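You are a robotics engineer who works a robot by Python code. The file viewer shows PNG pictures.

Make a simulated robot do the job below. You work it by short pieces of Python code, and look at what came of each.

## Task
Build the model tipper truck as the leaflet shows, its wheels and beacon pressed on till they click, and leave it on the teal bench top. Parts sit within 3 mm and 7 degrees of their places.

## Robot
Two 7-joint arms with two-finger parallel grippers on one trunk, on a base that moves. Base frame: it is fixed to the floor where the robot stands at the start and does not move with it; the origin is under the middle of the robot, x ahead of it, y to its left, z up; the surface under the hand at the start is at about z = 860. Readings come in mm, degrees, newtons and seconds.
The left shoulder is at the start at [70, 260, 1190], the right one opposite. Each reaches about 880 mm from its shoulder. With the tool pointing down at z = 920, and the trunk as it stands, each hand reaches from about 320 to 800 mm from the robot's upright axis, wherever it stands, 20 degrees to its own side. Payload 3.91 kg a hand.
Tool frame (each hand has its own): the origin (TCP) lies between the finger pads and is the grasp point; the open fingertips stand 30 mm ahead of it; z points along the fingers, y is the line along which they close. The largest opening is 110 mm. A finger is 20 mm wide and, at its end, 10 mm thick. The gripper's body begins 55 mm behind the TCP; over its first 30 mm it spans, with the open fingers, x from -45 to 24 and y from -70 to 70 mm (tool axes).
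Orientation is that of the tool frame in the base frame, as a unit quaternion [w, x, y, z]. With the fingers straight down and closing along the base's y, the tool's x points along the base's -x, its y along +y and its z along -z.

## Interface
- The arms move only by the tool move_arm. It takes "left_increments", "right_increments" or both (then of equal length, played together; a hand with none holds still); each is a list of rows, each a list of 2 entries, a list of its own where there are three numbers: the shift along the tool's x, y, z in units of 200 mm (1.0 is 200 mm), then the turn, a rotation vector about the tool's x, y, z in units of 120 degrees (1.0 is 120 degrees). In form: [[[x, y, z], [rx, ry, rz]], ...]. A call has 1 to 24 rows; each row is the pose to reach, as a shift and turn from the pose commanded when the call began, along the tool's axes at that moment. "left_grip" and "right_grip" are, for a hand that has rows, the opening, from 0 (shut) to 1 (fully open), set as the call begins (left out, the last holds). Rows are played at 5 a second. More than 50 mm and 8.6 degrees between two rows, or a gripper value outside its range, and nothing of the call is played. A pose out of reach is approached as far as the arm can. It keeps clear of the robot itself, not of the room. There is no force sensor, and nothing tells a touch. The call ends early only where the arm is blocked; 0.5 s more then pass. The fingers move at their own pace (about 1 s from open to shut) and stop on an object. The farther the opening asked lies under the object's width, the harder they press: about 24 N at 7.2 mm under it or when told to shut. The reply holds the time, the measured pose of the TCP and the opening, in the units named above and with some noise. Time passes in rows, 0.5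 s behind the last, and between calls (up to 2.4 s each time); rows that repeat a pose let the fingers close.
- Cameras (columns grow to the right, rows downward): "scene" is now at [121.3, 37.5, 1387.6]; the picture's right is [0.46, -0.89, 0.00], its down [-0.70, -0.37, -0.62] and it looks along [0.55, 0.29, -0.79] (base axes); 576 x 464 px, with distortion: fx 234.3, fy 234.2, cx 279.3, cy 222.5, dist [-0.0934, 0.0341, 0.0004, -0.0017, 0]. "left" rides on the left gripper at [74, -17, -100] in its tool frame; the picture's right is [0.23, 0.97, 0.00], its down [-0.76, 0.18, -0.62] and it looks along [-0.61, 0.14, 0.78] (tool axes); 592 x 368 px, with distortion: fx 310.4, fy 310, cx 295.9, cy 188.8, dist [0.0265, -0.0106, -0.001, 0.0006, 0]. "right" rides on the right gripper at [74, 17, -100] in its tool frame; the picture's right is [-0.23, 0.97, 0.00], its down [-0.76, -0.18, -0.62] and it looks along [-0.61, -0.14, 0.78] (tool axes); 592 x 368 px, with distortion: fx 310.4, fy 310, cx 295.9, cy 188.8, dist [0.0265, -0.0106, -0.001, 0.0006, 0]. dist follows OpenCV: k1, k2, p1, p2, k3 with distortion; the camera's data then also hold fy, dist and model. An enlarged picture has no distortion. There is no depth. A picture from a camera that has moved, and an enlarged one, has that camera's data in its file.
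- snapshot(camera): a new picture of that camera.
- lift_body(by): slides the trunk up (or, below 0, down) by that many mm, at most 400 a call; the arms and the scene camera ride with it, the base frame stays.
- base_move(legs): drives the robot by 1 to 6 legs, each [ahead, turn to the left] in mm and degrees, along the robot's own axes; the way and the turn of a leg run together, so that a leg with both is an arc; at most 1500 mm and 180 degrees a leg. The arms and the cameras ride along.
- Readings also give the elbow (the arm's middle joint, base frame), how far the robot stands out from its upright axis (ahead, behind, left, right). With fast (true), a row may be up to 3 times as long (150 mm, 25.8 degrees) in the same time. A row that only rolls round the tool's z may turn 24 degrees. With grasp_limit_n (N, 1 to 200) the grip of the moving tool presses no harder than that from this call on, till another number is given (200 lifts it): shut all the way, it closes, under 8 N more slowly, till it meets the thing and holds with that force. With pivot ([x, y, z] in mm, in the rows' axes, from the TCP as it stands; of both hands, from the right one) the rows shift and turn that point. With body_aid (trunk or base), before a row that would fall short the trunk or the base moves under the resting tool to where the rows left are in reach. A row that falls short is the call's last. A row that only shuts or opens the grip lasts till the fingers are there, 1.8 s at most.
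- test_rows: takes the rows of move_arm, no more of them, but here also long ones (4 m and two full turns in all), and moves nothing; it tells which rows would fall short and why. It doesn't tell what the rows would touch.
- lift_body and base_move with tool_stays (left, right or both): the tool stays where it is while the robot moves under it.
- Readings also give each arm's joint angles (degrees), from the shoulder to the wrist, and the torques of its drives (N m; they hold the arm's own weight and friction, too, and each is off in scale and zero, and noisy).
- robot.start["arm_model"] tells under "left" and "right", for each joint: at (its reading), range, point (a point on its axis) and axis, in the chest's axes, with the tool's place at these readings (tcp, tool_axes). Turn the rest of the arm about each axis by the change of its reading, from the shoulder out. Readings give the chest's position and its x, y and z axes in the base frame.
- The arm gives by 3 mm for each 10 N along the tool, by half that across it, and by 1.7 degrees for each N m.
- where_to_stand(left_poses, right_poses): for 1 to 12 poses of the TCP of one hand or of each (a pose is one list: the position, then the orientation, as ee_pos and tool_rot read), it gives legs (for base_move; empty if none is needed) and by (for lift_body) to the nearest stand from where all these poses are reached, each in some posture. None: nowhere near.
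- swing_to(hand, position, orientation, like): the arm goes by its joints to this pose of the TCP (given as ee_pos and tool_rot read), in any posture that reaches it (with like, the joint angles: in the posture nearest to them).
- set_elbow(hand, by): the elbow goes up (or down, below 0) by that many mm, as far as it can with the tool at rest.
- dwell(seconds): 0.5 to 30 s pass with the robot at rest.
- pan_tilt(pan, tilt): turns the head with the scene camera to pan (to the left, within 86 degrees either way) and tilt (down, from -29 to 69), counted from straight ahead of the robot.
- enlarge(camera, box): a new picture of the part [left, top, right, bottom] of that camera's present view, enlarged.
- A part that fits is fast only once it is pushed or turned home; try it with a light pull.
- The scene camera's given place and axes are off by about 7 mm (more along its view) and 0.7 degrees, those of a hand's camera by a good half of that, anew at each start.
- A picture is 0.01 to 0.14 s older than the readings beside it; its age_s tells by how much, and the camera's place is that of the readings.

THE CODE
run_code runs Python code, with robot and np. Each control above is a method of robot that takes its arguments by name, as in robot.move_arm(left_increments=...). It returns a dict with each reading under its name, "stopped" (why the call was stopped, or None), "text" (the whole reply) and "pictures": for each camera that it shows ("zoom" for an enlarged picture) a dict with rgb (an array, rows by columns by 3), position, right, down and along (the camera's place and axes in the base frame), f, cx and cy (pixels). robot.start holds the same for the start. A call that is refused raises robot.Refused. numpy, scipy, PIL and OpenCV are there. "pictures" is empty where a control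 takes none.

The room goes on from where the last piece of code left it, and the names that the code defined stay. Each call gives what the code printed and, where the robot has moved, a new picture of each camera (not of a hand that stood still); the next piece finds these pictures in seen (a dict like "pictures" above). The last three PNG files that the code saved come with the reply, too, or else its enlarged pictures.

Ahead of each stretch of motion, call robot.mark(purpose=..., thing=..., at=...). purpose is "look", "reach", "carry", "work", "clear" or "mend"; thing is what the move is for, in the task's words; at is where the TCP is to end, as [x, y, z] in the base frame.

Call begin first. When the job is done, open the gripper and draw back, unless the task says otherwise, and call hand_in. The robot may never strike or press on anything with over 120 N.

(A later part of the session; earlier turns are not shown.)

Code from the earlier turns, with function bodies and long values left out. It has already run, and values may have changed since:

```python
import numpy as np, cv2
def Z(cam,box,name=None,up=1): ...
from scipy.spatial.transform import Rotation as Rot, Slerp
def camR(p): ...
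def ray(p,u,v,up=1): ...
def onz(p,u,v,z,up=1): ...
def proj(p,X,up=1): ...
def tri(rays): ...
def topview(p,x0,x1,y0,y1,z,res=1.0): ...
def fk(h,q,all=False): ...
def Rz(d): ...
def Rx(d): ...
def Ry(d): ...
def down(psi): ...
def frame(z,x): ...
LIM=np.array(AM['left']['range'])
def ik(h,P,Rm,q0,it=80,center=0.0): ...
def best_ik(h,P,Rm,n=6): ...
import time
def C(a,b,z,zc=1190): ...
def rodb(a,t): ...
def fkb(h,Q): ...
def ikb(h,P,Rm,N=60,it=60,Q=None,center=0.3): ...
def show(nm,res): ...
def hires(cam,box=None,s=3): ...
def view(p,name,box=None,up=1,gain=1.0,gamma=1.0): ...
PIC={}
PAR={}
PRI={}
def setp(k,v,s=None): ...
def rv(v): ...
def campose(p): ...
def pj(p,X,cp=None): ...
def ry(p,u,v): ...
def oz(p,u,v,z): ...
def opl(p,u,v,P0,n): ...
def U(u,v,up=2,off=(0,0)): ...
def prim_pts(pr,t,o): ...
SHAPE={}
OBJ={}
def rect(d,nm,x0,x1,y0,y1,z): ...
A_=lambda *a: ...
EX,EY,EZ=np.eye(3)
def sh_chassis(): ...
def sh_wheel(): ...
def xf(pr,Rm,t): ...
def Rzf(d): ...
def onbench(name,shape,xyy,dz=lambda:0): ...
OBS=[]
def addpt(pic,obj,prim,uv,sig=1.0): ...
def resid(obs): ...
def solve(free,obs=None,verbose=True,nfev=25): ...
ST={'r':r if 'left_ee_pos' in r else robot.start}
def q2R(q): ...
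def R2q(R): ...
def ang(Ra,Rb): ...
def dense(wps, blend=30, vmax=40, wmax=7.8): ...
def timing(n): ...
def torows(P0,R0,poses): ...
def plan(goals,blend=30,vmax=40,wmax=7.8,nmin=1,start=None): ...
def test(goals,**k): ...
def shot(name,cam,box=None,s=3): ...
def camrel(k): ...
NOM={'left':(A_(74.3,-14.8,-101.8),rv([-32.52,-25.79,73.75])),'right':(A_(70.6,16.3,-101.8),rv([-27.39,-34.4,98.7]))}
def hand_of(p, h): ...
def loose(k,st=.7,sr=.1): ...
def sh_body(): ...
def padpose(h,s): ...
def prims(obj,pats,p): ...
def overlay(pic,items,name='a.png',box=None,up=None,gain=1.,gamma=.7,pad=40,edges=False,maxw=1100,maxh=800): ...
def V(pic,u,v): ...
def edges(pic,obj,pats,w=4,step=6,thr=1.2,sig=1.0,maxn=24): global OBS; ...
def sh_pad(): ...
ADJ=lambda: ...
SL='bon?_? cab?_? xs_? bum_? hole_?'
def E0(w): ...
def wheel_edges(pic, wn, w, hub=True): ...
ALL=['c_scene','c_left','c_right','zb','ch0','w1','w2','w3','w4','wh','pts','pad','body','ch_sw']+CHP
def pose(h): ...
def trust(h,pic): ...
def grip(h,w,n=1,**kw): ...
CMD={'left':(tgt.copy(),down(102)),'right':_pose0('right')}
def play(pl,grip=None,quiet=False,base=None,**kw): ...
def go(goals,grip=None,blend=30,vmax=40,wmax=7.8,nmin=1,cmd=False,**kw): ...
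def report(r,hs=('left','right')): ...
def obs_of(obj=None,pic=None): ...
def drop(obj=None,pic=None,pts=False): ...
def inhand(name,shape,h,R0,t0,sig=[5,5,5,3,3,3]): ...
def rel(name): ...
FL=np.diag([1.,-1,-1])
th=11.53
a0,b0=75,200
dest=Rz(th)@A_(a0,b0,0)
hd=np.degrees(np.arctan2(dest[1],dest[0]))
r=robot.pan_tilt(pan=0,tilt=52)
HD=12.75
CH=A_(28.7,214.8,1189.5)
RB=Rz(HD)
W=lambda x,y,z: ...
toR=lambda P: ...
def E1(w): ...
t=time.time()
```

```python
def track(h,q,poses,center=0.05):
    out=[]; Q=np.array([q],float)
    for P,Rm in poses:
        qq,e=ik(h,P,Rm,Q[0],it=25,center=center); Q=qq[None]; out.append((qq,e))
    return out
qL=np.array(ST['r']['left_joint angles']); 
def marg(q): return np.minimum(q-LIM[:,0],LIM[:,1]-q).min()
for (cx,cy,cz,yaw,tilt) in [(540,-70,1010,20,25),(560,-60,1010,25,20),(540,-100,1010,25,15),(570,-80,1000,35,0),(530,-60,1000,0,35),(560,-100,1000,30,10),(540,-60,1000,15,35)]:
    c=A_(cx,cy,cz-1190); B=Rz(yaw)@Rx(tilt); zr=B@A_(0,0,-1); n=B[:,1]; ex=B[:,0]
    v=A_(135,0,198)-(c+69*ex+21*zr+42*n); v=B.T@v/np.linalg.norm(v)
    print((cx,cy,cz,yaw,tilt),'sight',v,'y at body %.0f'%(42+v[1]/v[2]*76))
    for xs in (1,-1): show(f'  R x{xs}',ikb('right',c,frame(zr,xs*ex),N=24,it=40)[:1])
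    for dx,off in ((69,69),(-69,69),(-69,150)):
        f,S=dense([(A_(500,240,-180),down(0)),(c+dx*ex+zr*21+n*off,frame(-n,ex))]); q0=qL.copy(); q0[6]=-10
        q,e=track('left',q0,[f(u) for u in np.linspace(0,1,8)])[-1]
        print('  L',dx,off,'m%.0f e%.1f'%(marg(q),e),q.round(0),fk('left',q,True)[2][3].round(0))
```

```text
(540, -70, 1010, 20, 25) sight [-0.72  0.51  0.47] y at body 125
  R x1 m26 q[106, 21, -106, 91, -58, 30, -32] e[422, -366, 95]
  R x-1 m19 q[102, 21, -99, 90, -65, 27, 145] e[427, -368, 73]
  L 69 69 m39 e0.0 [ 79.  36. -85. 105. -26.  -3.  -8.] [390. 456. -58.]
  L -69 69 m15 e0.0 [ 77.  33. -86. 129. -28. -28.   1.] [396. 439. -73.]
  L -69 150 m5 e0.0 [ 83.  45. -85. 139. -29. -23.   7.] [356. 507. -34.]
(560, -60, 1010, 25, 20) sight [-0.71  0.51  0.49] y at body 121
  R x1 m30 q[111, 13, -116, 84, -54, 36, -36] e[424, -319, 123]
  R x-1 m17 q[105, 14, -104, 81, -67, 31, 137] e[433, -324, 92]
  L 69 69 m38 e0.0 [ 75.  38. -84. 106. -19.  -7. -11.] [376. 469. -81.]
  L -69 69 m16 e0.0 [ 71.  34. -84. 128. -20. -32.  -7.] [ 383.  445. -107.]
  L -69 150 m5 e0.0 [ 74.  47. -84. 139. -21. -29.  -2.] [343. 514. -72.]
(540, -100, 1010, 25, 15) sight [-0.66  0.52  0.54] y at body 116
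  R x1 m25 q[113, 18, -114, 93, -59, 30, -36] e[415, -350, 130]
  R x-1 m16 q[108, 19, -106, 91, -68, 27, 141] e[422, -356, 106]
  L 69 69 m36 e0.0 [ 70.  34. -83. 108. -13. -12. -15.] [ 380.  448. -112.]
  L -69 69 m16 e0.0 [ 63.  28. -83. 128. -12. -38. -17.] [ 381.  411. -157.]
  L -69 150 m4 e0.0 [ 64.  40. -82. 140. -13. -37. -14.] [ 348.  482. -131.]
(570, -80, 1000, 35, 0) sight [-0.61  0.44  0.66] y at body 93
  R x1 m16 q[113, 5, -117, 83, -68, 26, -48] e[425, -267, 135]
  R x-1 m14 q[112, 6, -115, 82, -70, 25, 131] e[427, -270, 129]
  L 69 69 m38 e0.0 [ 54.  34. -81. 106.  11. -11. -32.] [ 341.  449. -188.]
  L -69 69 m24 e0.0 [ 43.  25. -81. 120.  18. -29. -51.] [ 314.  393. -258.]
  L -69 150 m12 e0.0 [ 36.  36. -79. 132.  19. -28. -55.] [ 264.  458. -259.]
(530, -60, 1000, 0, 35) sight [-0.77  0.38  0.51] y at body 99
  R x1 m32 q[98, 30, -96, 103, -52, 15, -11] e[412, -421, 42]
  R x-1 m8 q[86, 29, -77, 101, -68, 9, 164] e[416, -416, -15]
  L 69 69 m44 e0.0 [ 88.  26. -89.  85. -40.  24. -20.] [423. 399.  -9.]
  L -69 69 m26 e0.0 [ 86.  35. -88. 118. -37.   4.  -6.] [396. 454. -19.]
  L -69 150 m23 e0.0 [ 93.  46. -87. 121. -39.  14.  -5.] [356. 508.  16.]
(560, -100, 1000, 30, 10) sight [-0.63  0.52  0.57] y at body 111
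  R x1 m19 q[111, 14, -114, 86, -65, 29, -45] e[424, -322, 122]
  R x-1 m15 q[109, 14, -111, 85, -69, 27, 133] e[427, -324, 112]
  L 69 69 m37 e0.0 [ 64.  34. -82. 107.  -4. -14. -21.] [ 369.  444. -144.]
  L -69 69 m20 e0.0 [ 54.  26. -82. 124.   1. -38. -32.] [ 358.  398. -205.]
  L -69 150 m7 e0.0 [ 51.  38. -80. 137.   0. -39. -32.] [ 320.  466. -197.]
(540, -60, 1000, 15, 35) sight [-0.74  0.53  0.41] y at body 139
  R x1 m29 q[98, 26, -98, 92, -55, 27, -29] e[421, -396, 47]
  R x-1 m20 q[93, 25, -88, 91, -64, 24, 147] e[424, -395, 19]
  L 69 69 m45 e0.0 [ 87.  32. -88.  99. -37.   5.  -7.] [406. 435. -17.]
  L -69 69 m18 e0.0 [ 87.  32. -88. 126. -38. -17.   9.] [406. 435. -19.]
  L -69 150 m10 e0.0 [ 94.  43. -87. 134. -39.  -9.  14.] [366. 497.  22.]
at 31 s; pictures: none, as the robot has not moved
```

```python
Rc,tc=OBJ['ch0'][1](); 
gP=Rc@A_(3,0,0)+tc+[0,0,0.3]; gR=down(PAR['ch0'][2])
BW=RB@Rz(8)@Rx(35); CW=W(545,-60,1020); nW=BW[:,1]; exW=BW[:,0]; zW=-BW[:,2]
RLW=frame(-nW,exW)
waitL=W(530,290,1060)
for h in ['left','right']: CMD[h]=pose(h)
print(CMD['right'][0]-hand_of(PIC['r4'],'right')[1], CMD['left'][0]-hand_of(PIC['l7'],'left')[1])
g={'right':[(gP+[0,0,110],down(125)),(gP+[0,0,55],gR)],'left':[(waitL,RLW)]}
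test(g)
robot.mark(purpose='reach',thing='chassis',at=gP.tolist())
go(g,grip={'right':96},cmd=True)
p=shot('r5','right',[60,0,540,300],3); camrel('r5'); loose('r5')
overlay('r5',{'ch0':SL+' ax?? rear topR topL lugci?','right+':'tip cf cb','right-':'tip cf cb'},'a.png',gamma=.7)
```

```text
[0.36 1.   0.57] [ 1.47  2.8  -0.6 ]
15 rows: every row is in reach
right [462.8 323.8 946.2] z [0.0, 0.0, -1.0] psi 101.8 w 95.7 q [105, -2, -107, 101, -70, 12, -76] el [504, 99, 1282]
left [ 479.8  612.2 1060.3] z [0.29, -0.768, -0.57] psi 20.6 w 49.2 q [116, 63, -123, 103, -27, 41, -21] el [143, 839, 1260]
  miss right [ 0.31  0.92 -0.56] [0.   0.   0.23] tq [20.1, 1.88, 11.55, -3.34, -0.17, -0.15, 0.13]
  miss left [-1.83 -2.42  0.3 ] [-0.17 -0.21 -0.14] tq [15.82, -6.6, 8.79, -1.33, 1.63, 0.35, -0.06]
r5 cam in ee [  71.77   18.32 -100.1 ] [-27.44 -34.5   98.71]  cam in fk [  71.55   18.5  -101.09] [-27.41 -34.59  98.69] ee-fk [ 0.08 -0.25  1.05]
a.png r5 box [172, 0, 1065, 879] up 0.910
at 35 s; pictures: scene, right, left, a.png
```

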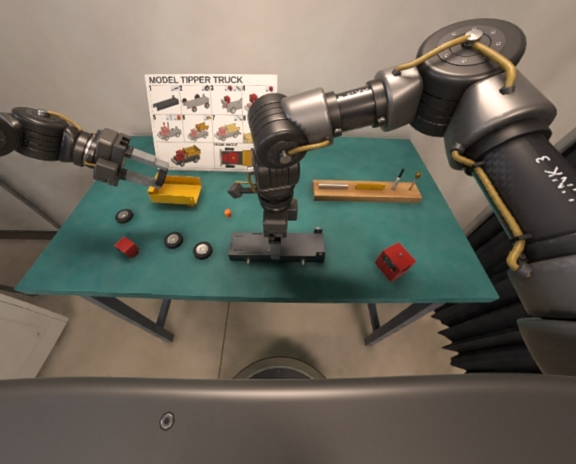

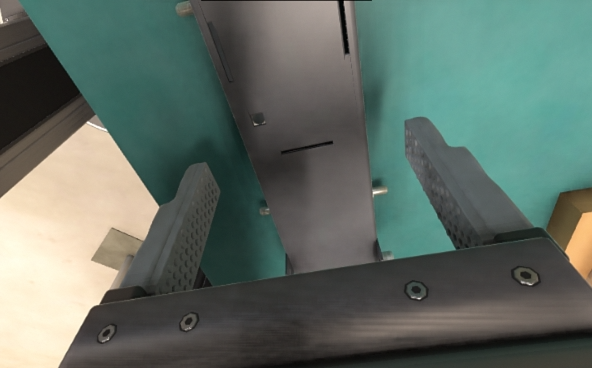

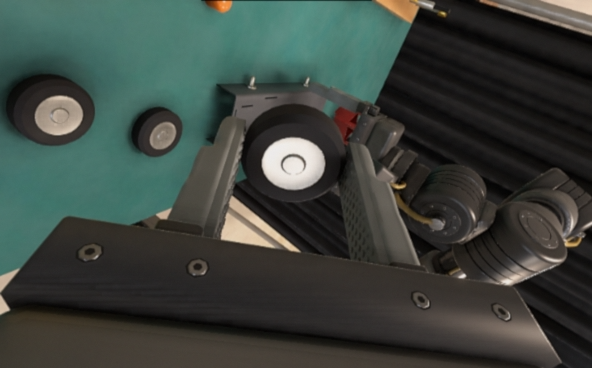

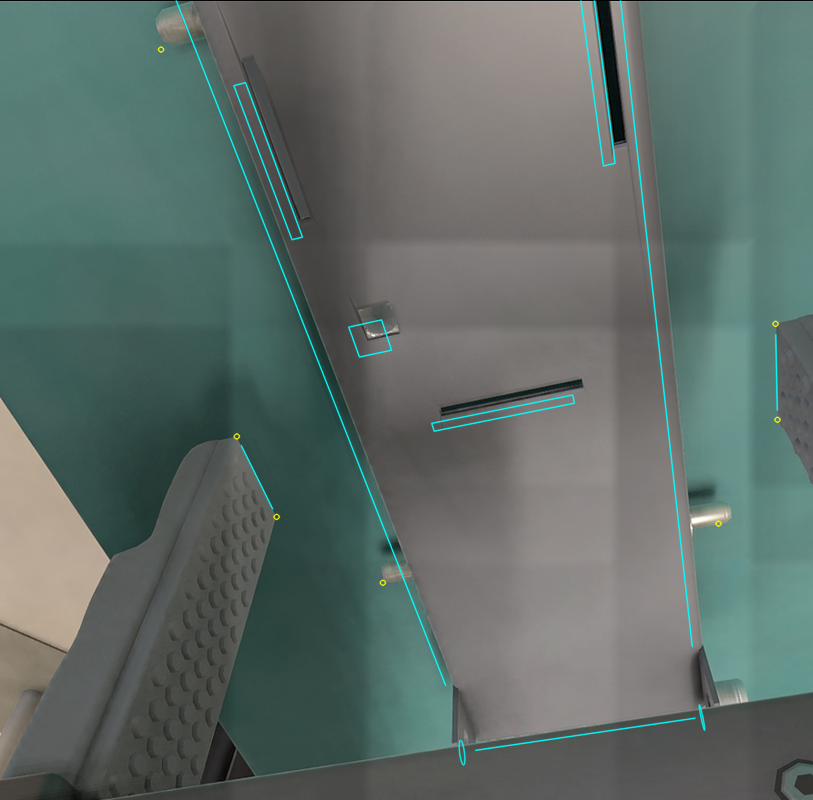

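```python
for k in ADJ(): PRI[k]=(np.zeros(6),A_(1.1,1.1,1.1,.12,.12,.12))
for h in NOM: PRI['m_'+h]=(np.zeros(6),A_(1,1,1,.05,.05,.05)*(1 if h=='right' else .6))
for k,uv in [('xs',(512,397)),('hole',(379,321)),('cabL',(277,139)),('axBR',(730,511)),('axFL',(158,29))]: addpt('r5','ch0',k,V('r5',*uv),2)
PRI['adj_r5']=(np.zeros(6),A_(5,5,5,.12,.12,.12)); solve(['adj_r5'],obs_of(pic='r5'),False)
for w in (4,2.5):
    edges('r5','ch0','cab?_? xs_? hole_? topR topL axBR[+-] axFL[+-]',w); solve(['adj_r5'],obs_of('ch0','r5'),False)
for s in '+-': edges('r5','right'+s,'tip',3)
PRI['adj_r5']=(np.zeros(6),A_(1.1,1.1,1.1,.12,.12,.12))
USED=lambda:sorted({PIC[o['pic']].get('adj') for o in OBS}-{None})
solve(['c_scene','c_left','c_right','m_left','m_right','zb','ch0','w1','w2','w3','w4','w4b','pts','pad','body']+USED(),nfev=6)
overlay('r5',{'ch0':SL+' ax?? rear topR topL lugci?','right+':'tip cf cb','right-':'tip cf cb'},'a.png',gamma=.7)
def truth(h,pic):
    Rt,P=hand_of(PIC[pic],h); Pc,Rc_=CMD[h]; print(pic,'true-cmd',P-Pc,np.degrees(Rot.from_matrix(Rt@Rc_.T).as_rotvec()),'true-ee',P-PIC[pic]['st'][h+'_ee_pos']); return P,Rt
truth('right','r5')
```

```text
c_scene [-3.34 -0.32 -5.35 -0.35  0.31  0.2 ] +- [0.96 0.91 0.7  0.06 0.07 0.07]
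c_left [-1.46 -3.19 -5.19 -0.26  0.11 -0.36] +- [0.52 0.54 0.53 0.07 0.07 0.08]
c_right [-4.77 -8.31 -5.96  0.23  0.23  0.33] +- [0.66 0.72 0.69 0.09 0.08 0.09]
m_left [-0.26 -0.15 -0.24  0.   -0.    0.  ] +- [0.49 0.51 0.52 0.03 0.03 0.03]
m_right [-0.39 -1.34 -0.9   0.   -0.01  0.  ] +- [0.64 0.68 0.69 0.05 0.05 0.05]
zb [859.05] +- [0.65]
ch0 [463.94 320.33 101.57] +- [0.57 0.56 0.09]
w1 [414.87 508.46] +- [0.64 0.57]
w2 [426.65 600.15] +- [0.72 0.57]
w3 [470.85 791.07] +- [0.93 0.64]
w4 [541.31 150.09] +- [0.64 0.58]
w4b [554.18 173.13] +- [1.25 1.24]
pts [468.67  31.12 937.31 474.02  68.29 931.01 505.9   29.39 930.46 460.22  -6.68 932.   429.29  31.74 931.01 429.49  31.13 868.82] +- [1.12 0.69 1.61 1.08 0.68 1.58 1.37 0.73 1.83 1.12 0.75 1.65 0.92 0.71 1.46 0.97 0.71 1.69]
pad [ 9.71 30.15  0.    0.74] +- [0.13 0.16 1.   0.06]
body [ 23.76  25.25 -64.38  45.73 -64.31] +- [0.88 0.18 0.61 0.47 0.6 ]
adj_l0 [-0.19  0.07  0.33 -0.02  0.02  0.04] +- [0.61 0.65 0.56 0.08 0.06 0.06]
adj_l1 [-0.43 -0.17 -0.11  0.04 -0.02 -0.09] +- [0.62 0.62 0.54 0.09 0.08 0.08]
adj_l2 [0.92 0.17 0.64 0.03 0.03 0.01] +- [0.7  0.62 0.55 0.11 0.11 0.12]
adj_l4 [-0.    0.15 -0.18 -0.   -0.01 -0.01] +- [1.1  0.92 0.8  0.11 0.12 0.12]
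adj_l6 [-0. -0.  0. -0. -0. -0.] +- [1.1  1.1  1.1  0.12 0.12 0.12]
adj_l7 [ 0.5   0.12 -0.12 -0.08  0.    0.01] +- [0.63 0.58 0.55 0.08 0.08 0.07]
adj_r0 [ 0.54 -0.49 -0.5  -0.01  0.03 -0.02] +- [0.72 0.77 0.71 0.1  0.09 0.08]
adj_r4 [ 0.98  0.06  0.91 -0.02  0.09 -0.01] +- [0.71 0.73 0.64 0.1  0.08 0.07]
adj_r5 [-1.27  1.65  0.38  0.02 -0.04  0.04] +- [0.74 0.71 0.65 0.1  0.09 0.09]
adj_s4 [-0.19 -0.44 -0.23 -0.02  0.05 -0.03] +- [0.48 0.67 0.37 0.06 0.04 0.02]
med px {'pch': 0.4, 'pa': 0.43, 'plf': 0.29, 'l0': 0.2, 'prk': 0.16, 'r0': 0.17, 'pd': 0.43, 'pb': 0.52, 'l2': 0.22, 'l1': 0.38, 's0': 0.21, 'l4': 0.15, 'l6': 0.25, 'r4': 0.22, 's4': 0.2, 'l7': 0.19, 'r5': 0.36}
a.png r5 box [183, 0, 1065, 869] up 0.921
r5 true-cmd [ 0.94 -0.77 -1.33] [-0.07  0.02  0.15] true-ee [ 0.63 -1.69 -0.77]
at 35 s; pictures: a.png
```

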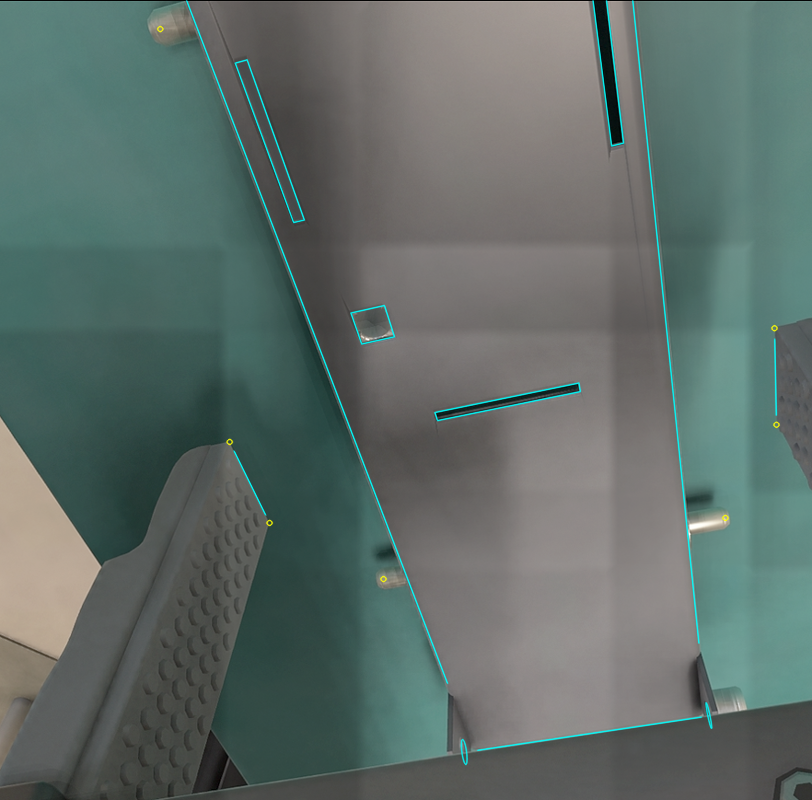

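```python
def sync(h,pic): CMD[h]=truth(h,pic)
sync('right','r5')
Rc,tc=OBJ['ch0'][1](); gP=Rc@A_(3,0,0)+tc+[0,0,0.8]; gR=down(PAR['ch0'][2]); print(gP)
go({'right':[(gP+[0,0,30],gR),(gP,gR)]},cmd=True,vmax=12,blend=10)
if abs(ST['r']['right_ee_pos'][2]-gP[2])<3:
    grip('right',0)
p=shot('r6','right',[100,0,520,300],3); camrel('r6'); loose('r6',1.1,.12)
inhand('cH','chassis','right',FL,[-3,0,0.8],[5,1,5,1,2,1])
overlay('r6',{'cH':SL+' ax?? rear topR topL lugci?','right+':'tip cf cb','right-':'tip cf cb'},'a.png',gamma=.7)
```

```text
r5 true-cmd [ 0.94 -0.77 -1.33] [-0.07  0.02  0.15] true-ee [ 0.63 -1.69 -0.77]
[463.34 323.27 892.1 ]
right [464.3 324.3 892.1] z [0.002, -0.001, -1.0] psi 101.4 w 95.7 q [100, -3, -110, 99, -68, 6, -77] el [506, 107, 1240]
  miss right [ 0.96  1.03 -0.  ] [-0.07 -0.09 -0.12] tq [19.76, 0.8, 10.62, -2.8, -0.08, -0.2, 0.09]
right [464.3 323.8 892. ] z [0.002, -0.001, -1.0] psi 101.4 w 69.8 q [100, -3, -110, 99, -68, 6, -77] el [506, 107, 1240]
r6 cam in ee [  72.64   18.03 -102.39] [-27.19 -34.59  98.81]  cam in fk [  72.6    18.72 -102.97] [-27.19 -34.49  98.76] ee-fk [0.83 0.21 0.5 ]
a.png r6 box [0, 0, 956, 894] up 0.895
at 38 s; pictures: scene, right, a.png
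```

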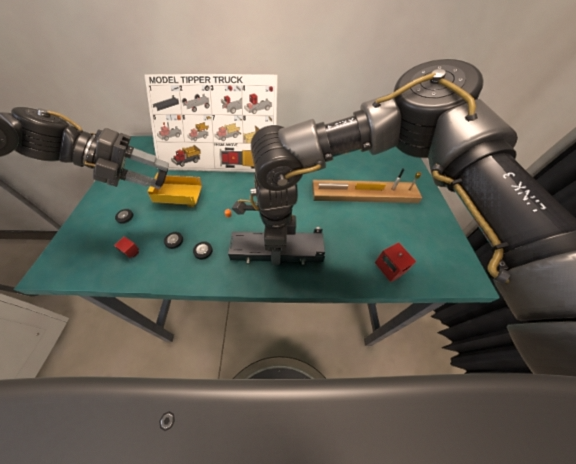

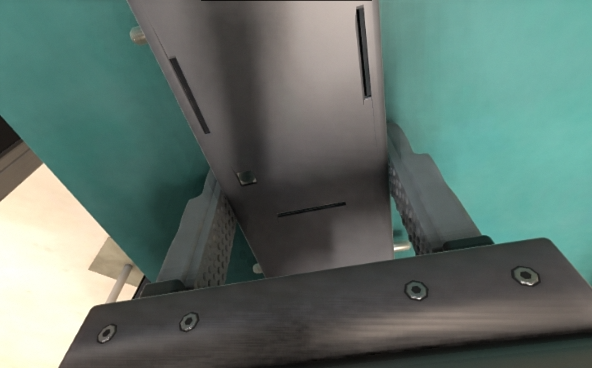

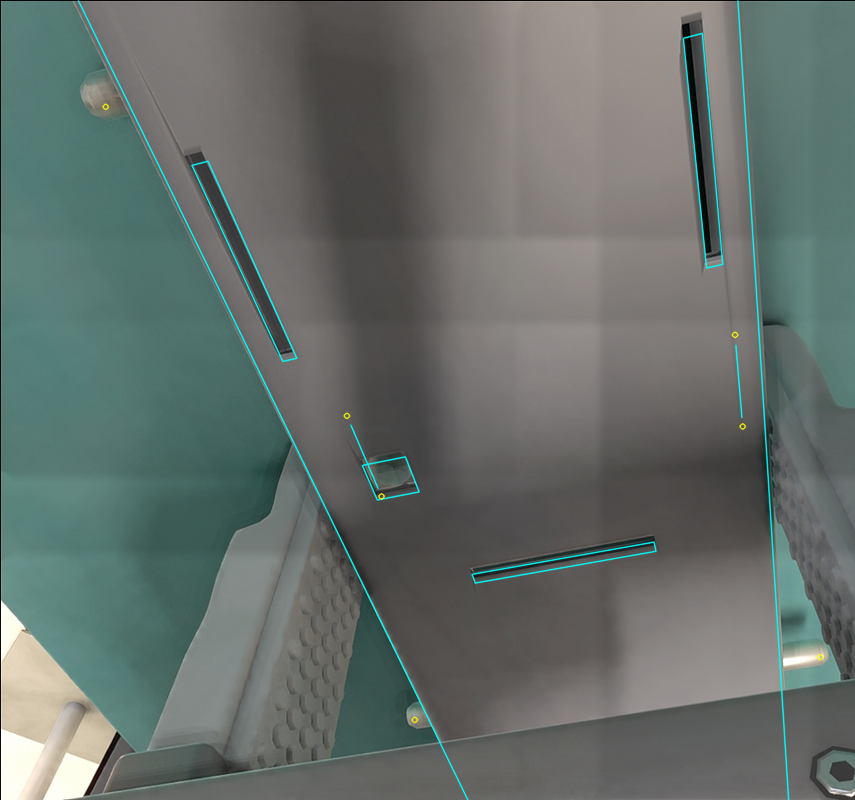

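```python
RR1=frame(zW,exW); RR2=frame(zW,-exW)
def axle_goal(Rch,tch,name,wheel,gap,Rl=None):
    # pose of the left TCP that puts the held wheel's inner face 'gap' mm off the axle's washer
    s=1 if name[1]=='L' else -1; x=PAR['ch_ax'][0 if name[0]=='F' else 1]
    n=Rch[:,1]*s; seat=Rch@A_(x,s*PAR['ch_ax'][5],PAR['ch_ax'][2])+tch
    Rw,tw=rel(wheel); ex=Rch[:,0]*np.sign(Rch[:,0]@exW)
    Rt=frame(-n,ex)
    a=Rt@Rw[:,2]; Rt=rv(np.degrees(np.cross(a,n)))@Rt
    return seat+n*gap-Rt@tw,Rt
Rch,tch=RR1@FL,CW+RR1@A_(-2,0,0.8)
pre=axle_goal(Rch,tch,'FL','wA',75)
g={'right':[(gP+[0,0,70],gR),(CW,RR1)],'left':[(pre[0]+nW*50,pre[1]),pre]}
print(toR(pre[0])); test(g)
robot.mark(purpose='carry',thing='chassis and wheel',at=pre[0].tolist())
go(g,cmd=True,vmax=30,wmax=7)
shot('r7','right',[40,0,520,300],3); shot('l8','left',[60,0,540,290],3); shot('s5','scene',[215,110,375,240],6)
for k in ['r7','l8','s5']: loose(k,1.1,.12)
camrel('r7'); camrel('l8')
for k in ['l8','s5']: PIC[k]['with_right']='r7'
for k in ['r7','s5']: PIC[k]['with_left']='l8'
overlay('r7',{'cH':SL+' ax?? rear topR topL lugci?','wA':'top bot'},'a.png',gamma=.7,maxh=700)
overlay('l8',{'cH':SL+' ax?L* wa?L front topL botL v?L','wA':'hub top bot'},'b.png',gamma=.6,maxh=700)
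overlay('s5',{'cH':SL+' ax?L* wa?L front rear topL botL v?L lug[ct]oL','wA':'hub top bot'},'c.png',gamma=.6,maxh=700)
```

```text
[ 596.93   79.05 1084.75]
14 rows: every row is in reach
right [ 573.8  276.  1020.3] z [-0.2, 0.541, -0.817] psi 20.7 w 69.8 q [94, 27, -87, 94, -63, 21, -24] el [527, -86, 1220]
left [ 592.9  419.7 1084.9] z [0.29, -0.768, -0.57] psi 20.6 w 49.2 q [109, 35, -114, 97, -18, 26, -1] el [301, 744, 1282]
  miss right [ 0.3  -0.56  0.3 ] [ 0.32 -0.19 -0.04] tq [23.41, -0.41, 12.9, -1.68, 1.19, 0.27, 0.11]
  miss left [-0.56 -3.95  0.15] [-0.02 -0.28  0.03] tq [22.15, -1.35, 9.38, -1.5, 1.78, 0.02, -0.07]
r7 cam in ee [  76.15   18.08 -101.91] [-27.45 -34.48  98.76]  cam in fk [  75.43   17.9  -102.35] [-27.37 -34.58  98.73] ee-fk [-0.69 -0.21  0.6 ]
l8 cam in ee [  74.26  -17.3  -101.78] [-32.52 -25.83  73.75]  cam in fk [  75.02  -16.8  -100.96] [-32.55 -25.79  73.76] ee-fk [ 1.11 -0.67  0.01]
a.png r7 box [0, 0, 1132, 894] up 0.783
b.png l8 box [495, 0, 901, 811] up 0.863
c.png s5 box [171, 142, 739, 740] up 1.171
at 41 s; pictures: scene, right, left, a.png, b.png, c.png
```

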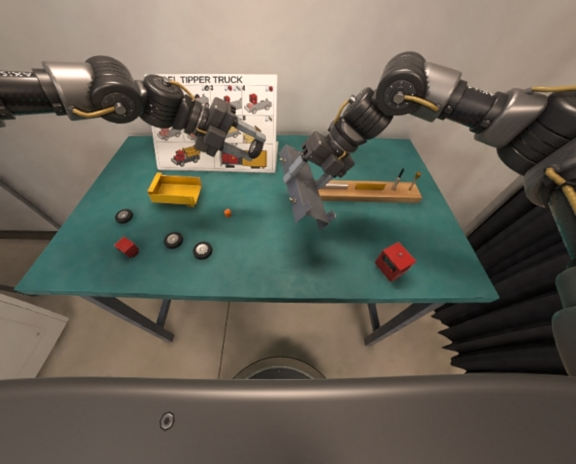

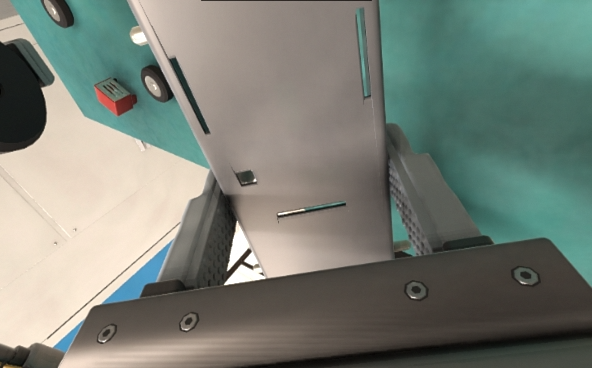

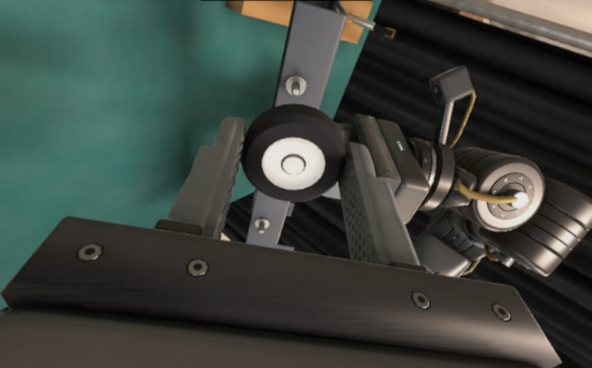

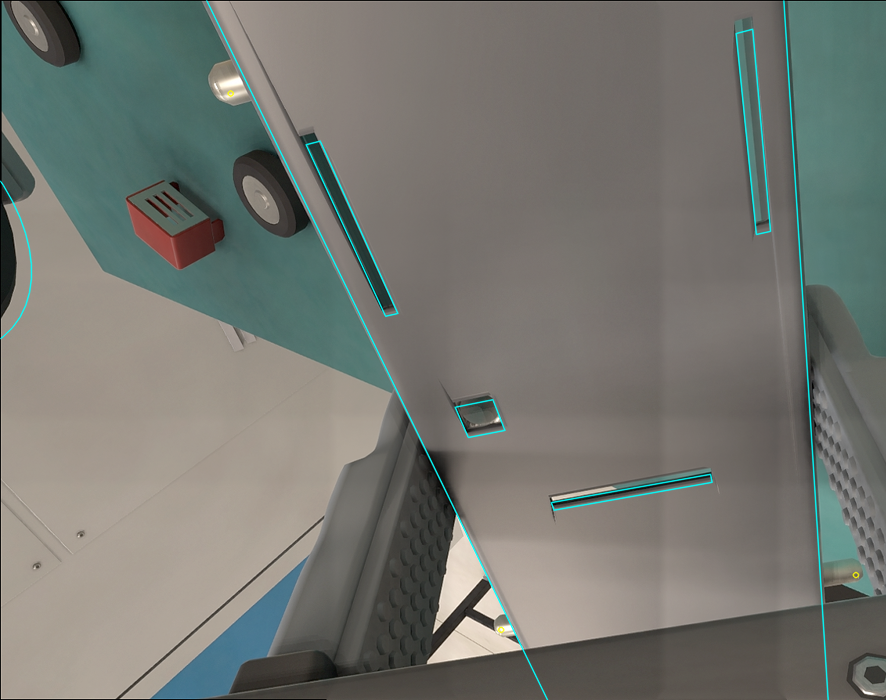

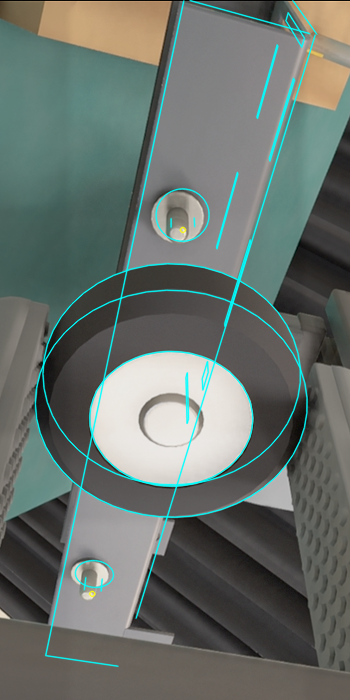

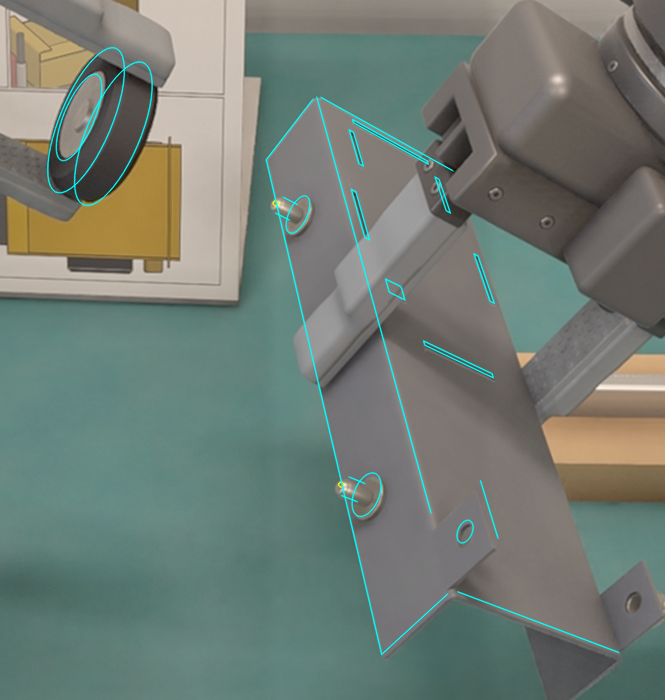

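```python
def Ewh(r,l,s,wn,w,side='L',lpat=None,spat=None,rpat=None):
    S=side; O='R' if S=='L' else 'L'
    if r: edges(r,'cH',rpat or 'cab?_? xs_? hole_? topL:0.45:0.85 topR:0.45:0.85',w)
    if l: edges(l,'cH',lpat,w); wheel_edges(l,wn,w)
    if s: edges(s,'cH',spat,w*.7); wheel_edges(s,wn,w*.7,hub=False)
def wheel_rel(pic,wn,name):
    p=PIC[pic]; Rc,tc=OBJ['cH'][1](p); Rw,tw=OBJ[wn][1](p); s=1 if name[1]=='L' else -1
    d=Rc.T@(tw-tc)-A_(PAR['ch_ax'][0 if name[0]=='F' else 1],s*PAR['ch_ax'][5],PAR['ch_ax'][2]); a=Rc.T@Rw[:,2]
    print('wheel vs axle: along %.2f  up %.2f  gap %.2f | tilt along %.2f up %.2f deg'%(d[0],d[2],d[1]*s,np.degrees(a[0]),np.degrees(a[2]))); return d
addpt('l8','cH','axFL',V('l8',179,233),2); addpt('l8','cH','axBL',V('l8',88,594),2); addpt('r7','cH','hole',V('r7',480,412),2); addpt('r7','cH','xs',V('r7',631,485),2); addpt('r7','cH','cabR',V('r7',753,123),2)
FR=['cH','wA','adj_r7','adj_l8','adj_s5']; P3='r7 l8 s5'
solve(FR,obs_of(pic=P3),False); drop(pic=P3,pts=True)
for w in (4,3,2.5):
    Ewh('r7','l8','s5','wA',w,lpat='wa?L ax?L[+-] botL:0.68:1 botL:0.05:0.28 vFL',spat='wa?L ax?L[+-] botL v?L rear lugcoL lugciR lugtiR xs_?')
    solve(FR+(['ch_ax'] if w<4 else []),obs_of(pic=P3)+(obs_of('ch0') if w<4 else []),w<3)
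wheel_rel('l8','wA','FL')
overlay('l8',{'cH':'ax?L* wa?L at?L botL v?L','wA':'hub top bot'},'b.png',gamma=.6,maxh=1000,edges=True)
overlay('s5',{'cH':'xs_? ax?L* wa?L rear botL v?L lug[ct]oL','wA':'hub top bot'},'c.png',gamma=.6,maxh=900,edges=True)
```

```text
cH [-1.5   0.24  0.61  0.52  0.19 -0.3 ] +- [0.05 0.04 0.06 0.13 0.07 0.05]
wA [-0.39 -0.2  31.49  0.74  1.33  0.  ] +- [0.11 0.05 0.15 0.23 0.23 0.01]
adj_r7 [-0.34  0.88  1.59  0.02  0.12  0.15] +- [0.72 0.7  0.69 0.09 0.1  0.09]
adj_l8 [ 1.2   0.09  0.11  0.07 -0.03 -0.04] +- [0.72 0.7  0.68 0.09 0.09 0.09]
adj_s5 [ 0.07 -0.65  1.51  0.   -0.07  0.03] +- [0.81 0.78 0.76 0.07 0.08 0.08]
ch_ax [ 71.71 -66.11 -21.17  47.05   2.99  36.57   6.89] +- [0.05 0.06 0.06 0.24 0.04 0.14 0.04]
med px {'r7': 0.66, 'l8': 0.25, 's5': 0.35, 'pch': 0.43, 'pa': 0.35, 'r0': 0.19, 'l1': 0.61, 's0': 0.21, 'l0': 0.2, 'r4': 0.22, 's4': 0.22, 'l7': 0.21, 'r5': 0.36}
wheel vs axle: along -3.59  up -0.88  gap 74.24 | tilt along -1.01 up 0.03 deg
b.png l8 box [495, 0, 891, 811] up 1.233
c.png s5 box [171, 139, 740, 743] up 1.490
at 41 s; pictures: b.png, c.png
```

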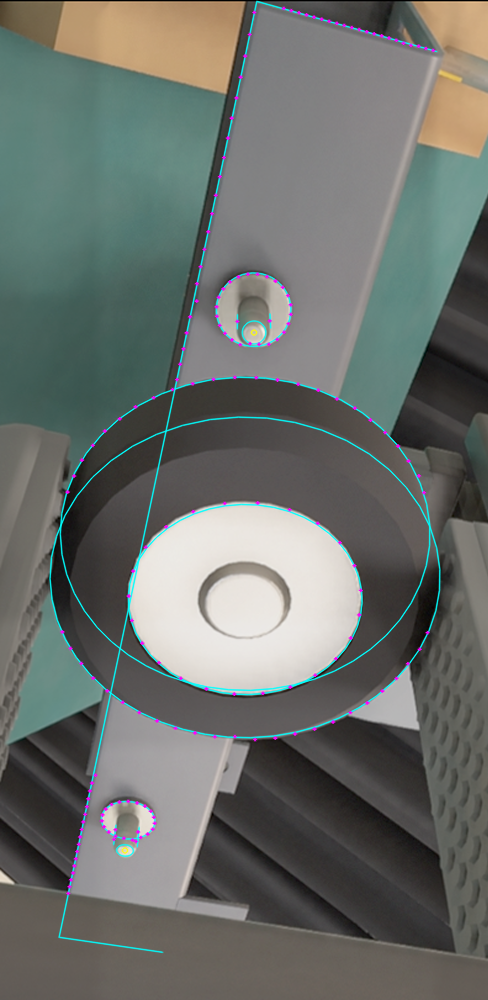

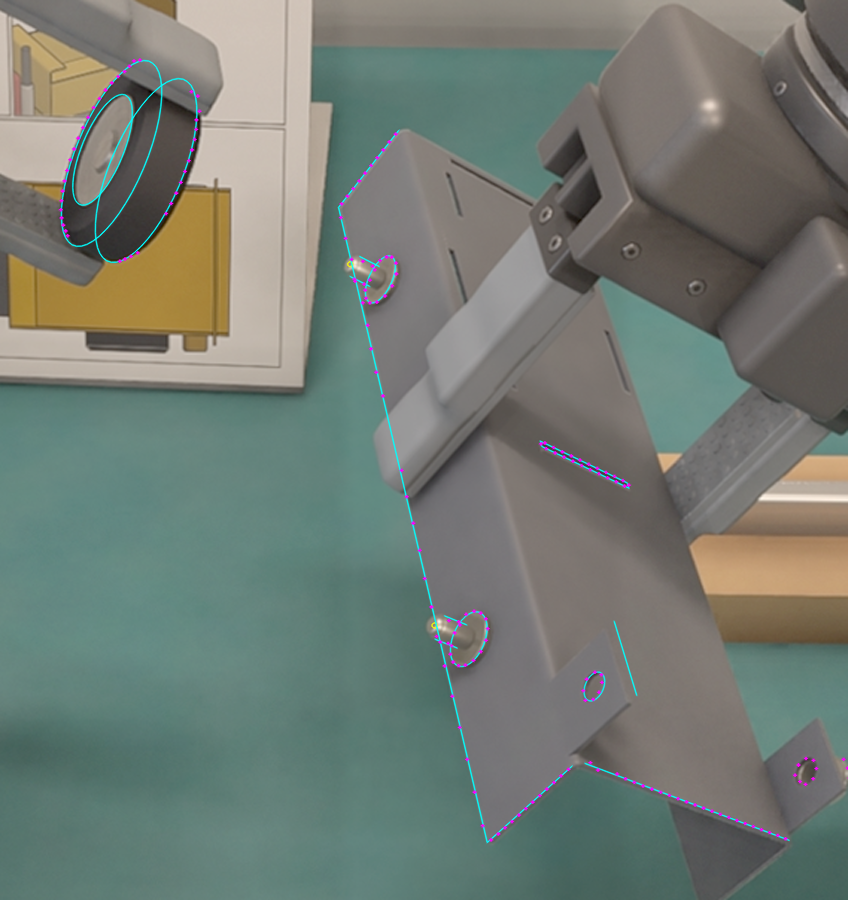

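```python
PRI['wA']=(A_(0,0,32,.1,.25,0),A_(5,1,5,.15,.15,.01))
drop('wA'); wheel_edges('l8','wA',3,hub=False); wheel_edges('l6','wA',3,hub=False); wheel_edges('s5','wA',2,hub=False)
solve(FR,obs_of(pic=P3+' l6')); wheel_rel('l8','wA','FL')
def to_axle(l,name,wn,gaps,vmax=15,**k):
    sync('left',l); Rc,tc=OBJ['cH'][1](PIC[l])
    return go({'left':[axle_goal(Rc,tc,name,wn,g) for g in gaps]},cmd=True,vmax=vmax,blend=8,**k)
def three(i,rb=[0,0,420,260],lb=[170,0,420,290],sb=[250,115,345,235],rs=3):
    r,l,s=f'r{i}',f'l{i}',f's{i}'
    if rb: shot(r,'right',rb,rs); loose(r,1.1,.12)
    shot(l,'left',lb,3); shot(s,'scene',sb,6)
    for k in (l,s): loose(k,1.1,.12); PIC[k]['with_right']=r if rb else None
    PIC[s]['with_left']=l
    if rb: PIC[r]['with_left']=l
    return r,l,s
robot.mark(purpose='carry',thing='wheel',at=axle_goal(*OBJ['cH'][1](PIC['l8']),'FL','wA',10)[0].tolist())
to_axle('l8','FL','wA',[45,15])
r_,l_,s_=three(10)
overlay(r_,{'cH':'cab?_? xs_? hole_? axFL* topR topL','wA':'top bot'},'a.png',gamma=.6,maxh=700)
overlay(l_,{'cH':'ax?L* wa?L topL botL v?L','wA':'hub top bot'},'b.png',gamma=.6,maxh=700)
overlay(s_,{'cH':'xs_? ax?L* wa?L rear botL v?L lug[ct]oL','wA':'top bot'},'c.png',gamma=.6,maxh=700)
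```

```text
cH [-1.5   0.23  0.61  0.53  0.19 -0.29] +- [0.05 0.04 0.06 0.12 0.07 0.05]
wA [-0.72 -0.1  31.82  0.23  0.53  0.  ] +- [0.06 0.03 0.09 0.13 0.12 0.01]
adj_r7 [-0.23  0.91  1.56  0.02  0.11  0.17] +- [0.71 0.69 0.69 0.09 0.1  0.09]
adj_l8 [ 1.33  0.27  0.12  0.11 -0.05 -0.06] +- [0.72 0.7  0.67 0.09 0.09 0.09]
adj_s5 [-0.06 -0.64  1.71 -0.   -0.04  0.01] +- [0.81 0.78 0.74 0.07 0.08 0.08]
med px {'r7': 0.66, 'l8': 0.21, 's5': 0.4, 'l6': 0.27}
wheel vs axle: along -3.94  up -0.73  gap 74.08 | tilt along -0.26 up -0.44 deg
l8 true-cmd [-0.82 -3.54 -0.79] [ 0.1  -0.26  0.08] true-ee [-0.26  0.4  -0.94]
left [ 614.1  376.9 1052.9] z [0.28, -0.766, -0.579] psi 20.1 w 49.2 q [104, 28, -113, 92, -17, 23, -2] el [332, 710, 1261]
  miss left [0.13 0.73 2.47] [-0.02  0.14 -0.28] tq [23.11, -0.57, 9.27, -1.33, 1.88, -0.05, -0.1]
a.png r10 box [20, 0, 1218, 775] up 0.903
b.png l10 box [158, 58, 615, 864] up 0.868
c.png s10 box [73, 147, 520, 704] up 1.257
at 43 s; pictures: scene, left, a.png, b.png, c.png
```

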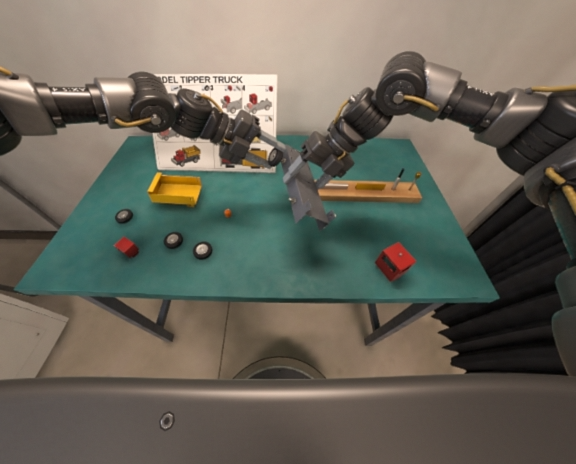

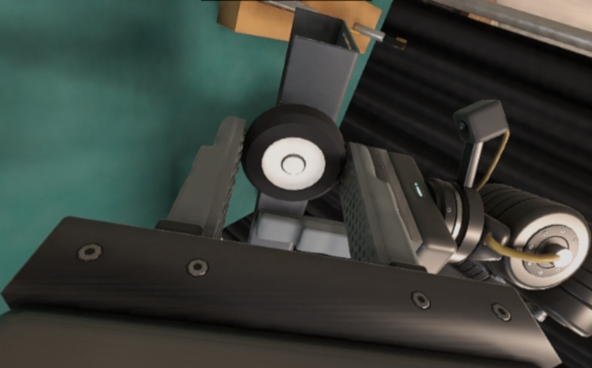

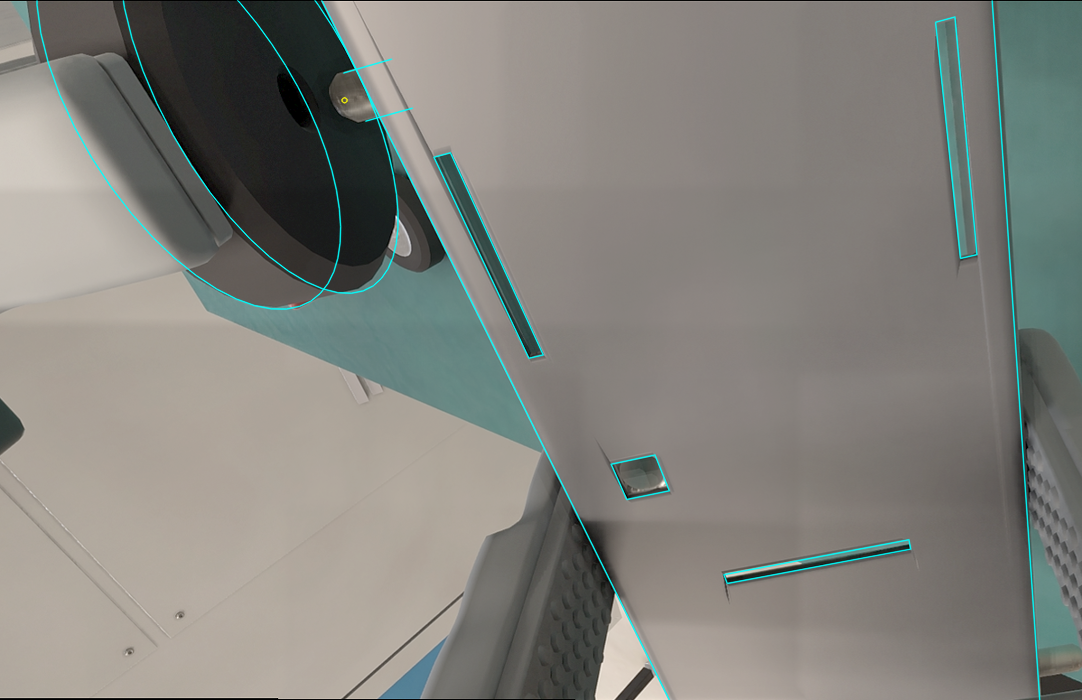

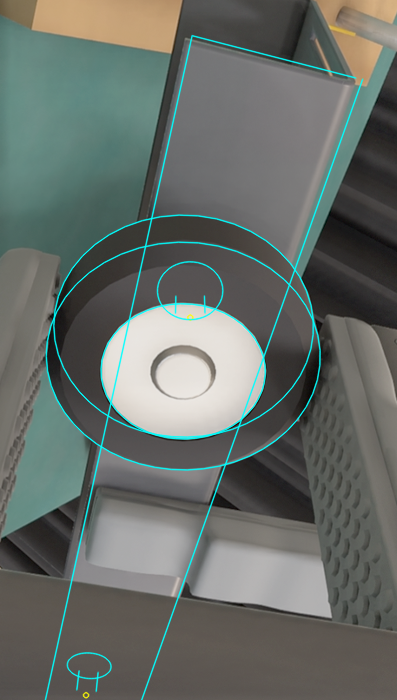

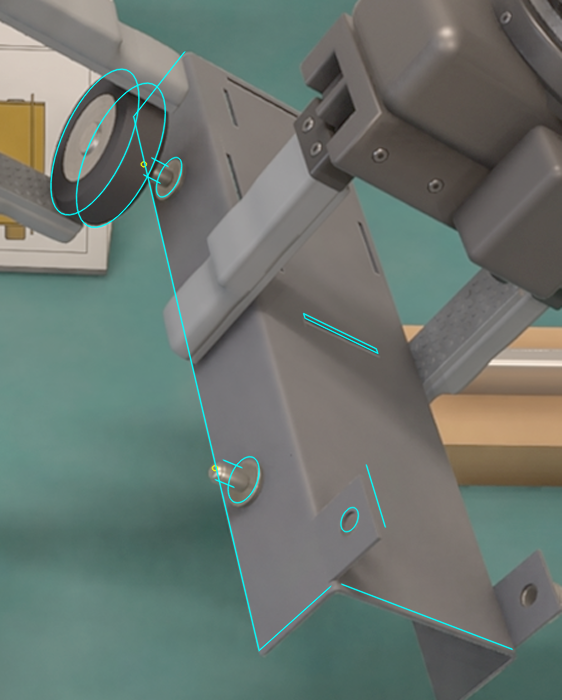

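```python
setp('wh2',[3.5,0],[.5,.5])
_shw=sh_wheel
def sh_wheel2():
    d=_shw(); d['hole']=('c',A_(0,0,PAR['wh2'][1]),EX,EY,PAR['wh2'][0]); d['o']=('p',A_(0,0,PAR['wh2'][1])); return d
SHAPE['wheel']=sh_wheel2
def fit3(r,l,s,wn,name,lpat,spat,rw=False,ws=(7,4,2.5),extra=[],verbose=False):
    pics=' '.join(x for x in (r,l,s) if x); fr=['adj_'+x for x in (r,l,s) if x]+extra
    for w in ws:
        Ewh(r,l,s,wn,w,lpat=lpat,spat=spat)
        if rw: 
            a=rw; edges(r,wn,a,w)
        solve(fr,obs_of(pic=pics),verbose and w==ws[-1])
    return wheel_rel(l,wn,name)
Rw,tw=OBJ['wA'][1](PIC[r_]); v=Rw.T@(campose(PIC[r_])[0]-tw); print(v,np.arctan2(v[1],v[0])/2/np.pi)
a=np.arctan2(v[1],v[0])/2/np.pi
d=fit3(r_,l_,s_,'wA','FL','botL:0.86:1 vFL botL:0.55:0.6','waBL waFL:0.3:0.9 axBL[+-] botL:0:0.45 vBL rear lugcoL lugciR xs_?',rw=f'hole top:{a+.1}:{a+.2} top:{a-.2}:{a-.1}',extra=['wh2'],verbose=True)
overlay(r_,{'cH':'axFL* atFL topL:0.6:0.9','wA':'top bot hole'},'a.png',gamma=.5,maxh=700,edges=True)
overlay(l_,{'cH':'topL botL vFL','wA':'hub top bot'},'b.png',gamma=.6,maxh=700,edges=True)
overlay(s_,{'cH':'xs_? ax?L* wa?L rear botL v?L lug[ct]oL','wA':'top bot'},'c.png',gamma=.6,maxh=800,edges=True)
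```

```text
[  13.23 -123.93  -66.65] -0.2330695050393138
adj_r10 [-0.46  0.65  1.02 -0.    0.09 -0.05] +- [0.7  0.68 0.68 0.07 0.09 0.09]
adj_l10 [ 0.41  0.38  0.12 -0.13 -0.01  0.12] +- [0.72 0.7  0.69 0.11 0.1  0.09]
adj_s10 [ 0.46 -0.74  1.27 -0.06 -0.09  0.03] +- [0.82 0.79 0.76 0.08 0.08 0.08]
wh2 [3.68 0.08] +- [0.05 0.09]
med px {'r10': 0.62, 'l10': 0.27, 's10': 0.31}
wheel vs axle: along 1.18  up -0.43  gap 16.11 | tilt along 0.45 up -0.32 deg
a.png r10 box [10, 0, 627, 465] up 1.505
b.png l10 box [156, 61, 607, 864] up 0.872
c.png s10 box [74, 148, 521, 707] up 1.431
at 43 s; pictures: a.png, b.png, c.png
```

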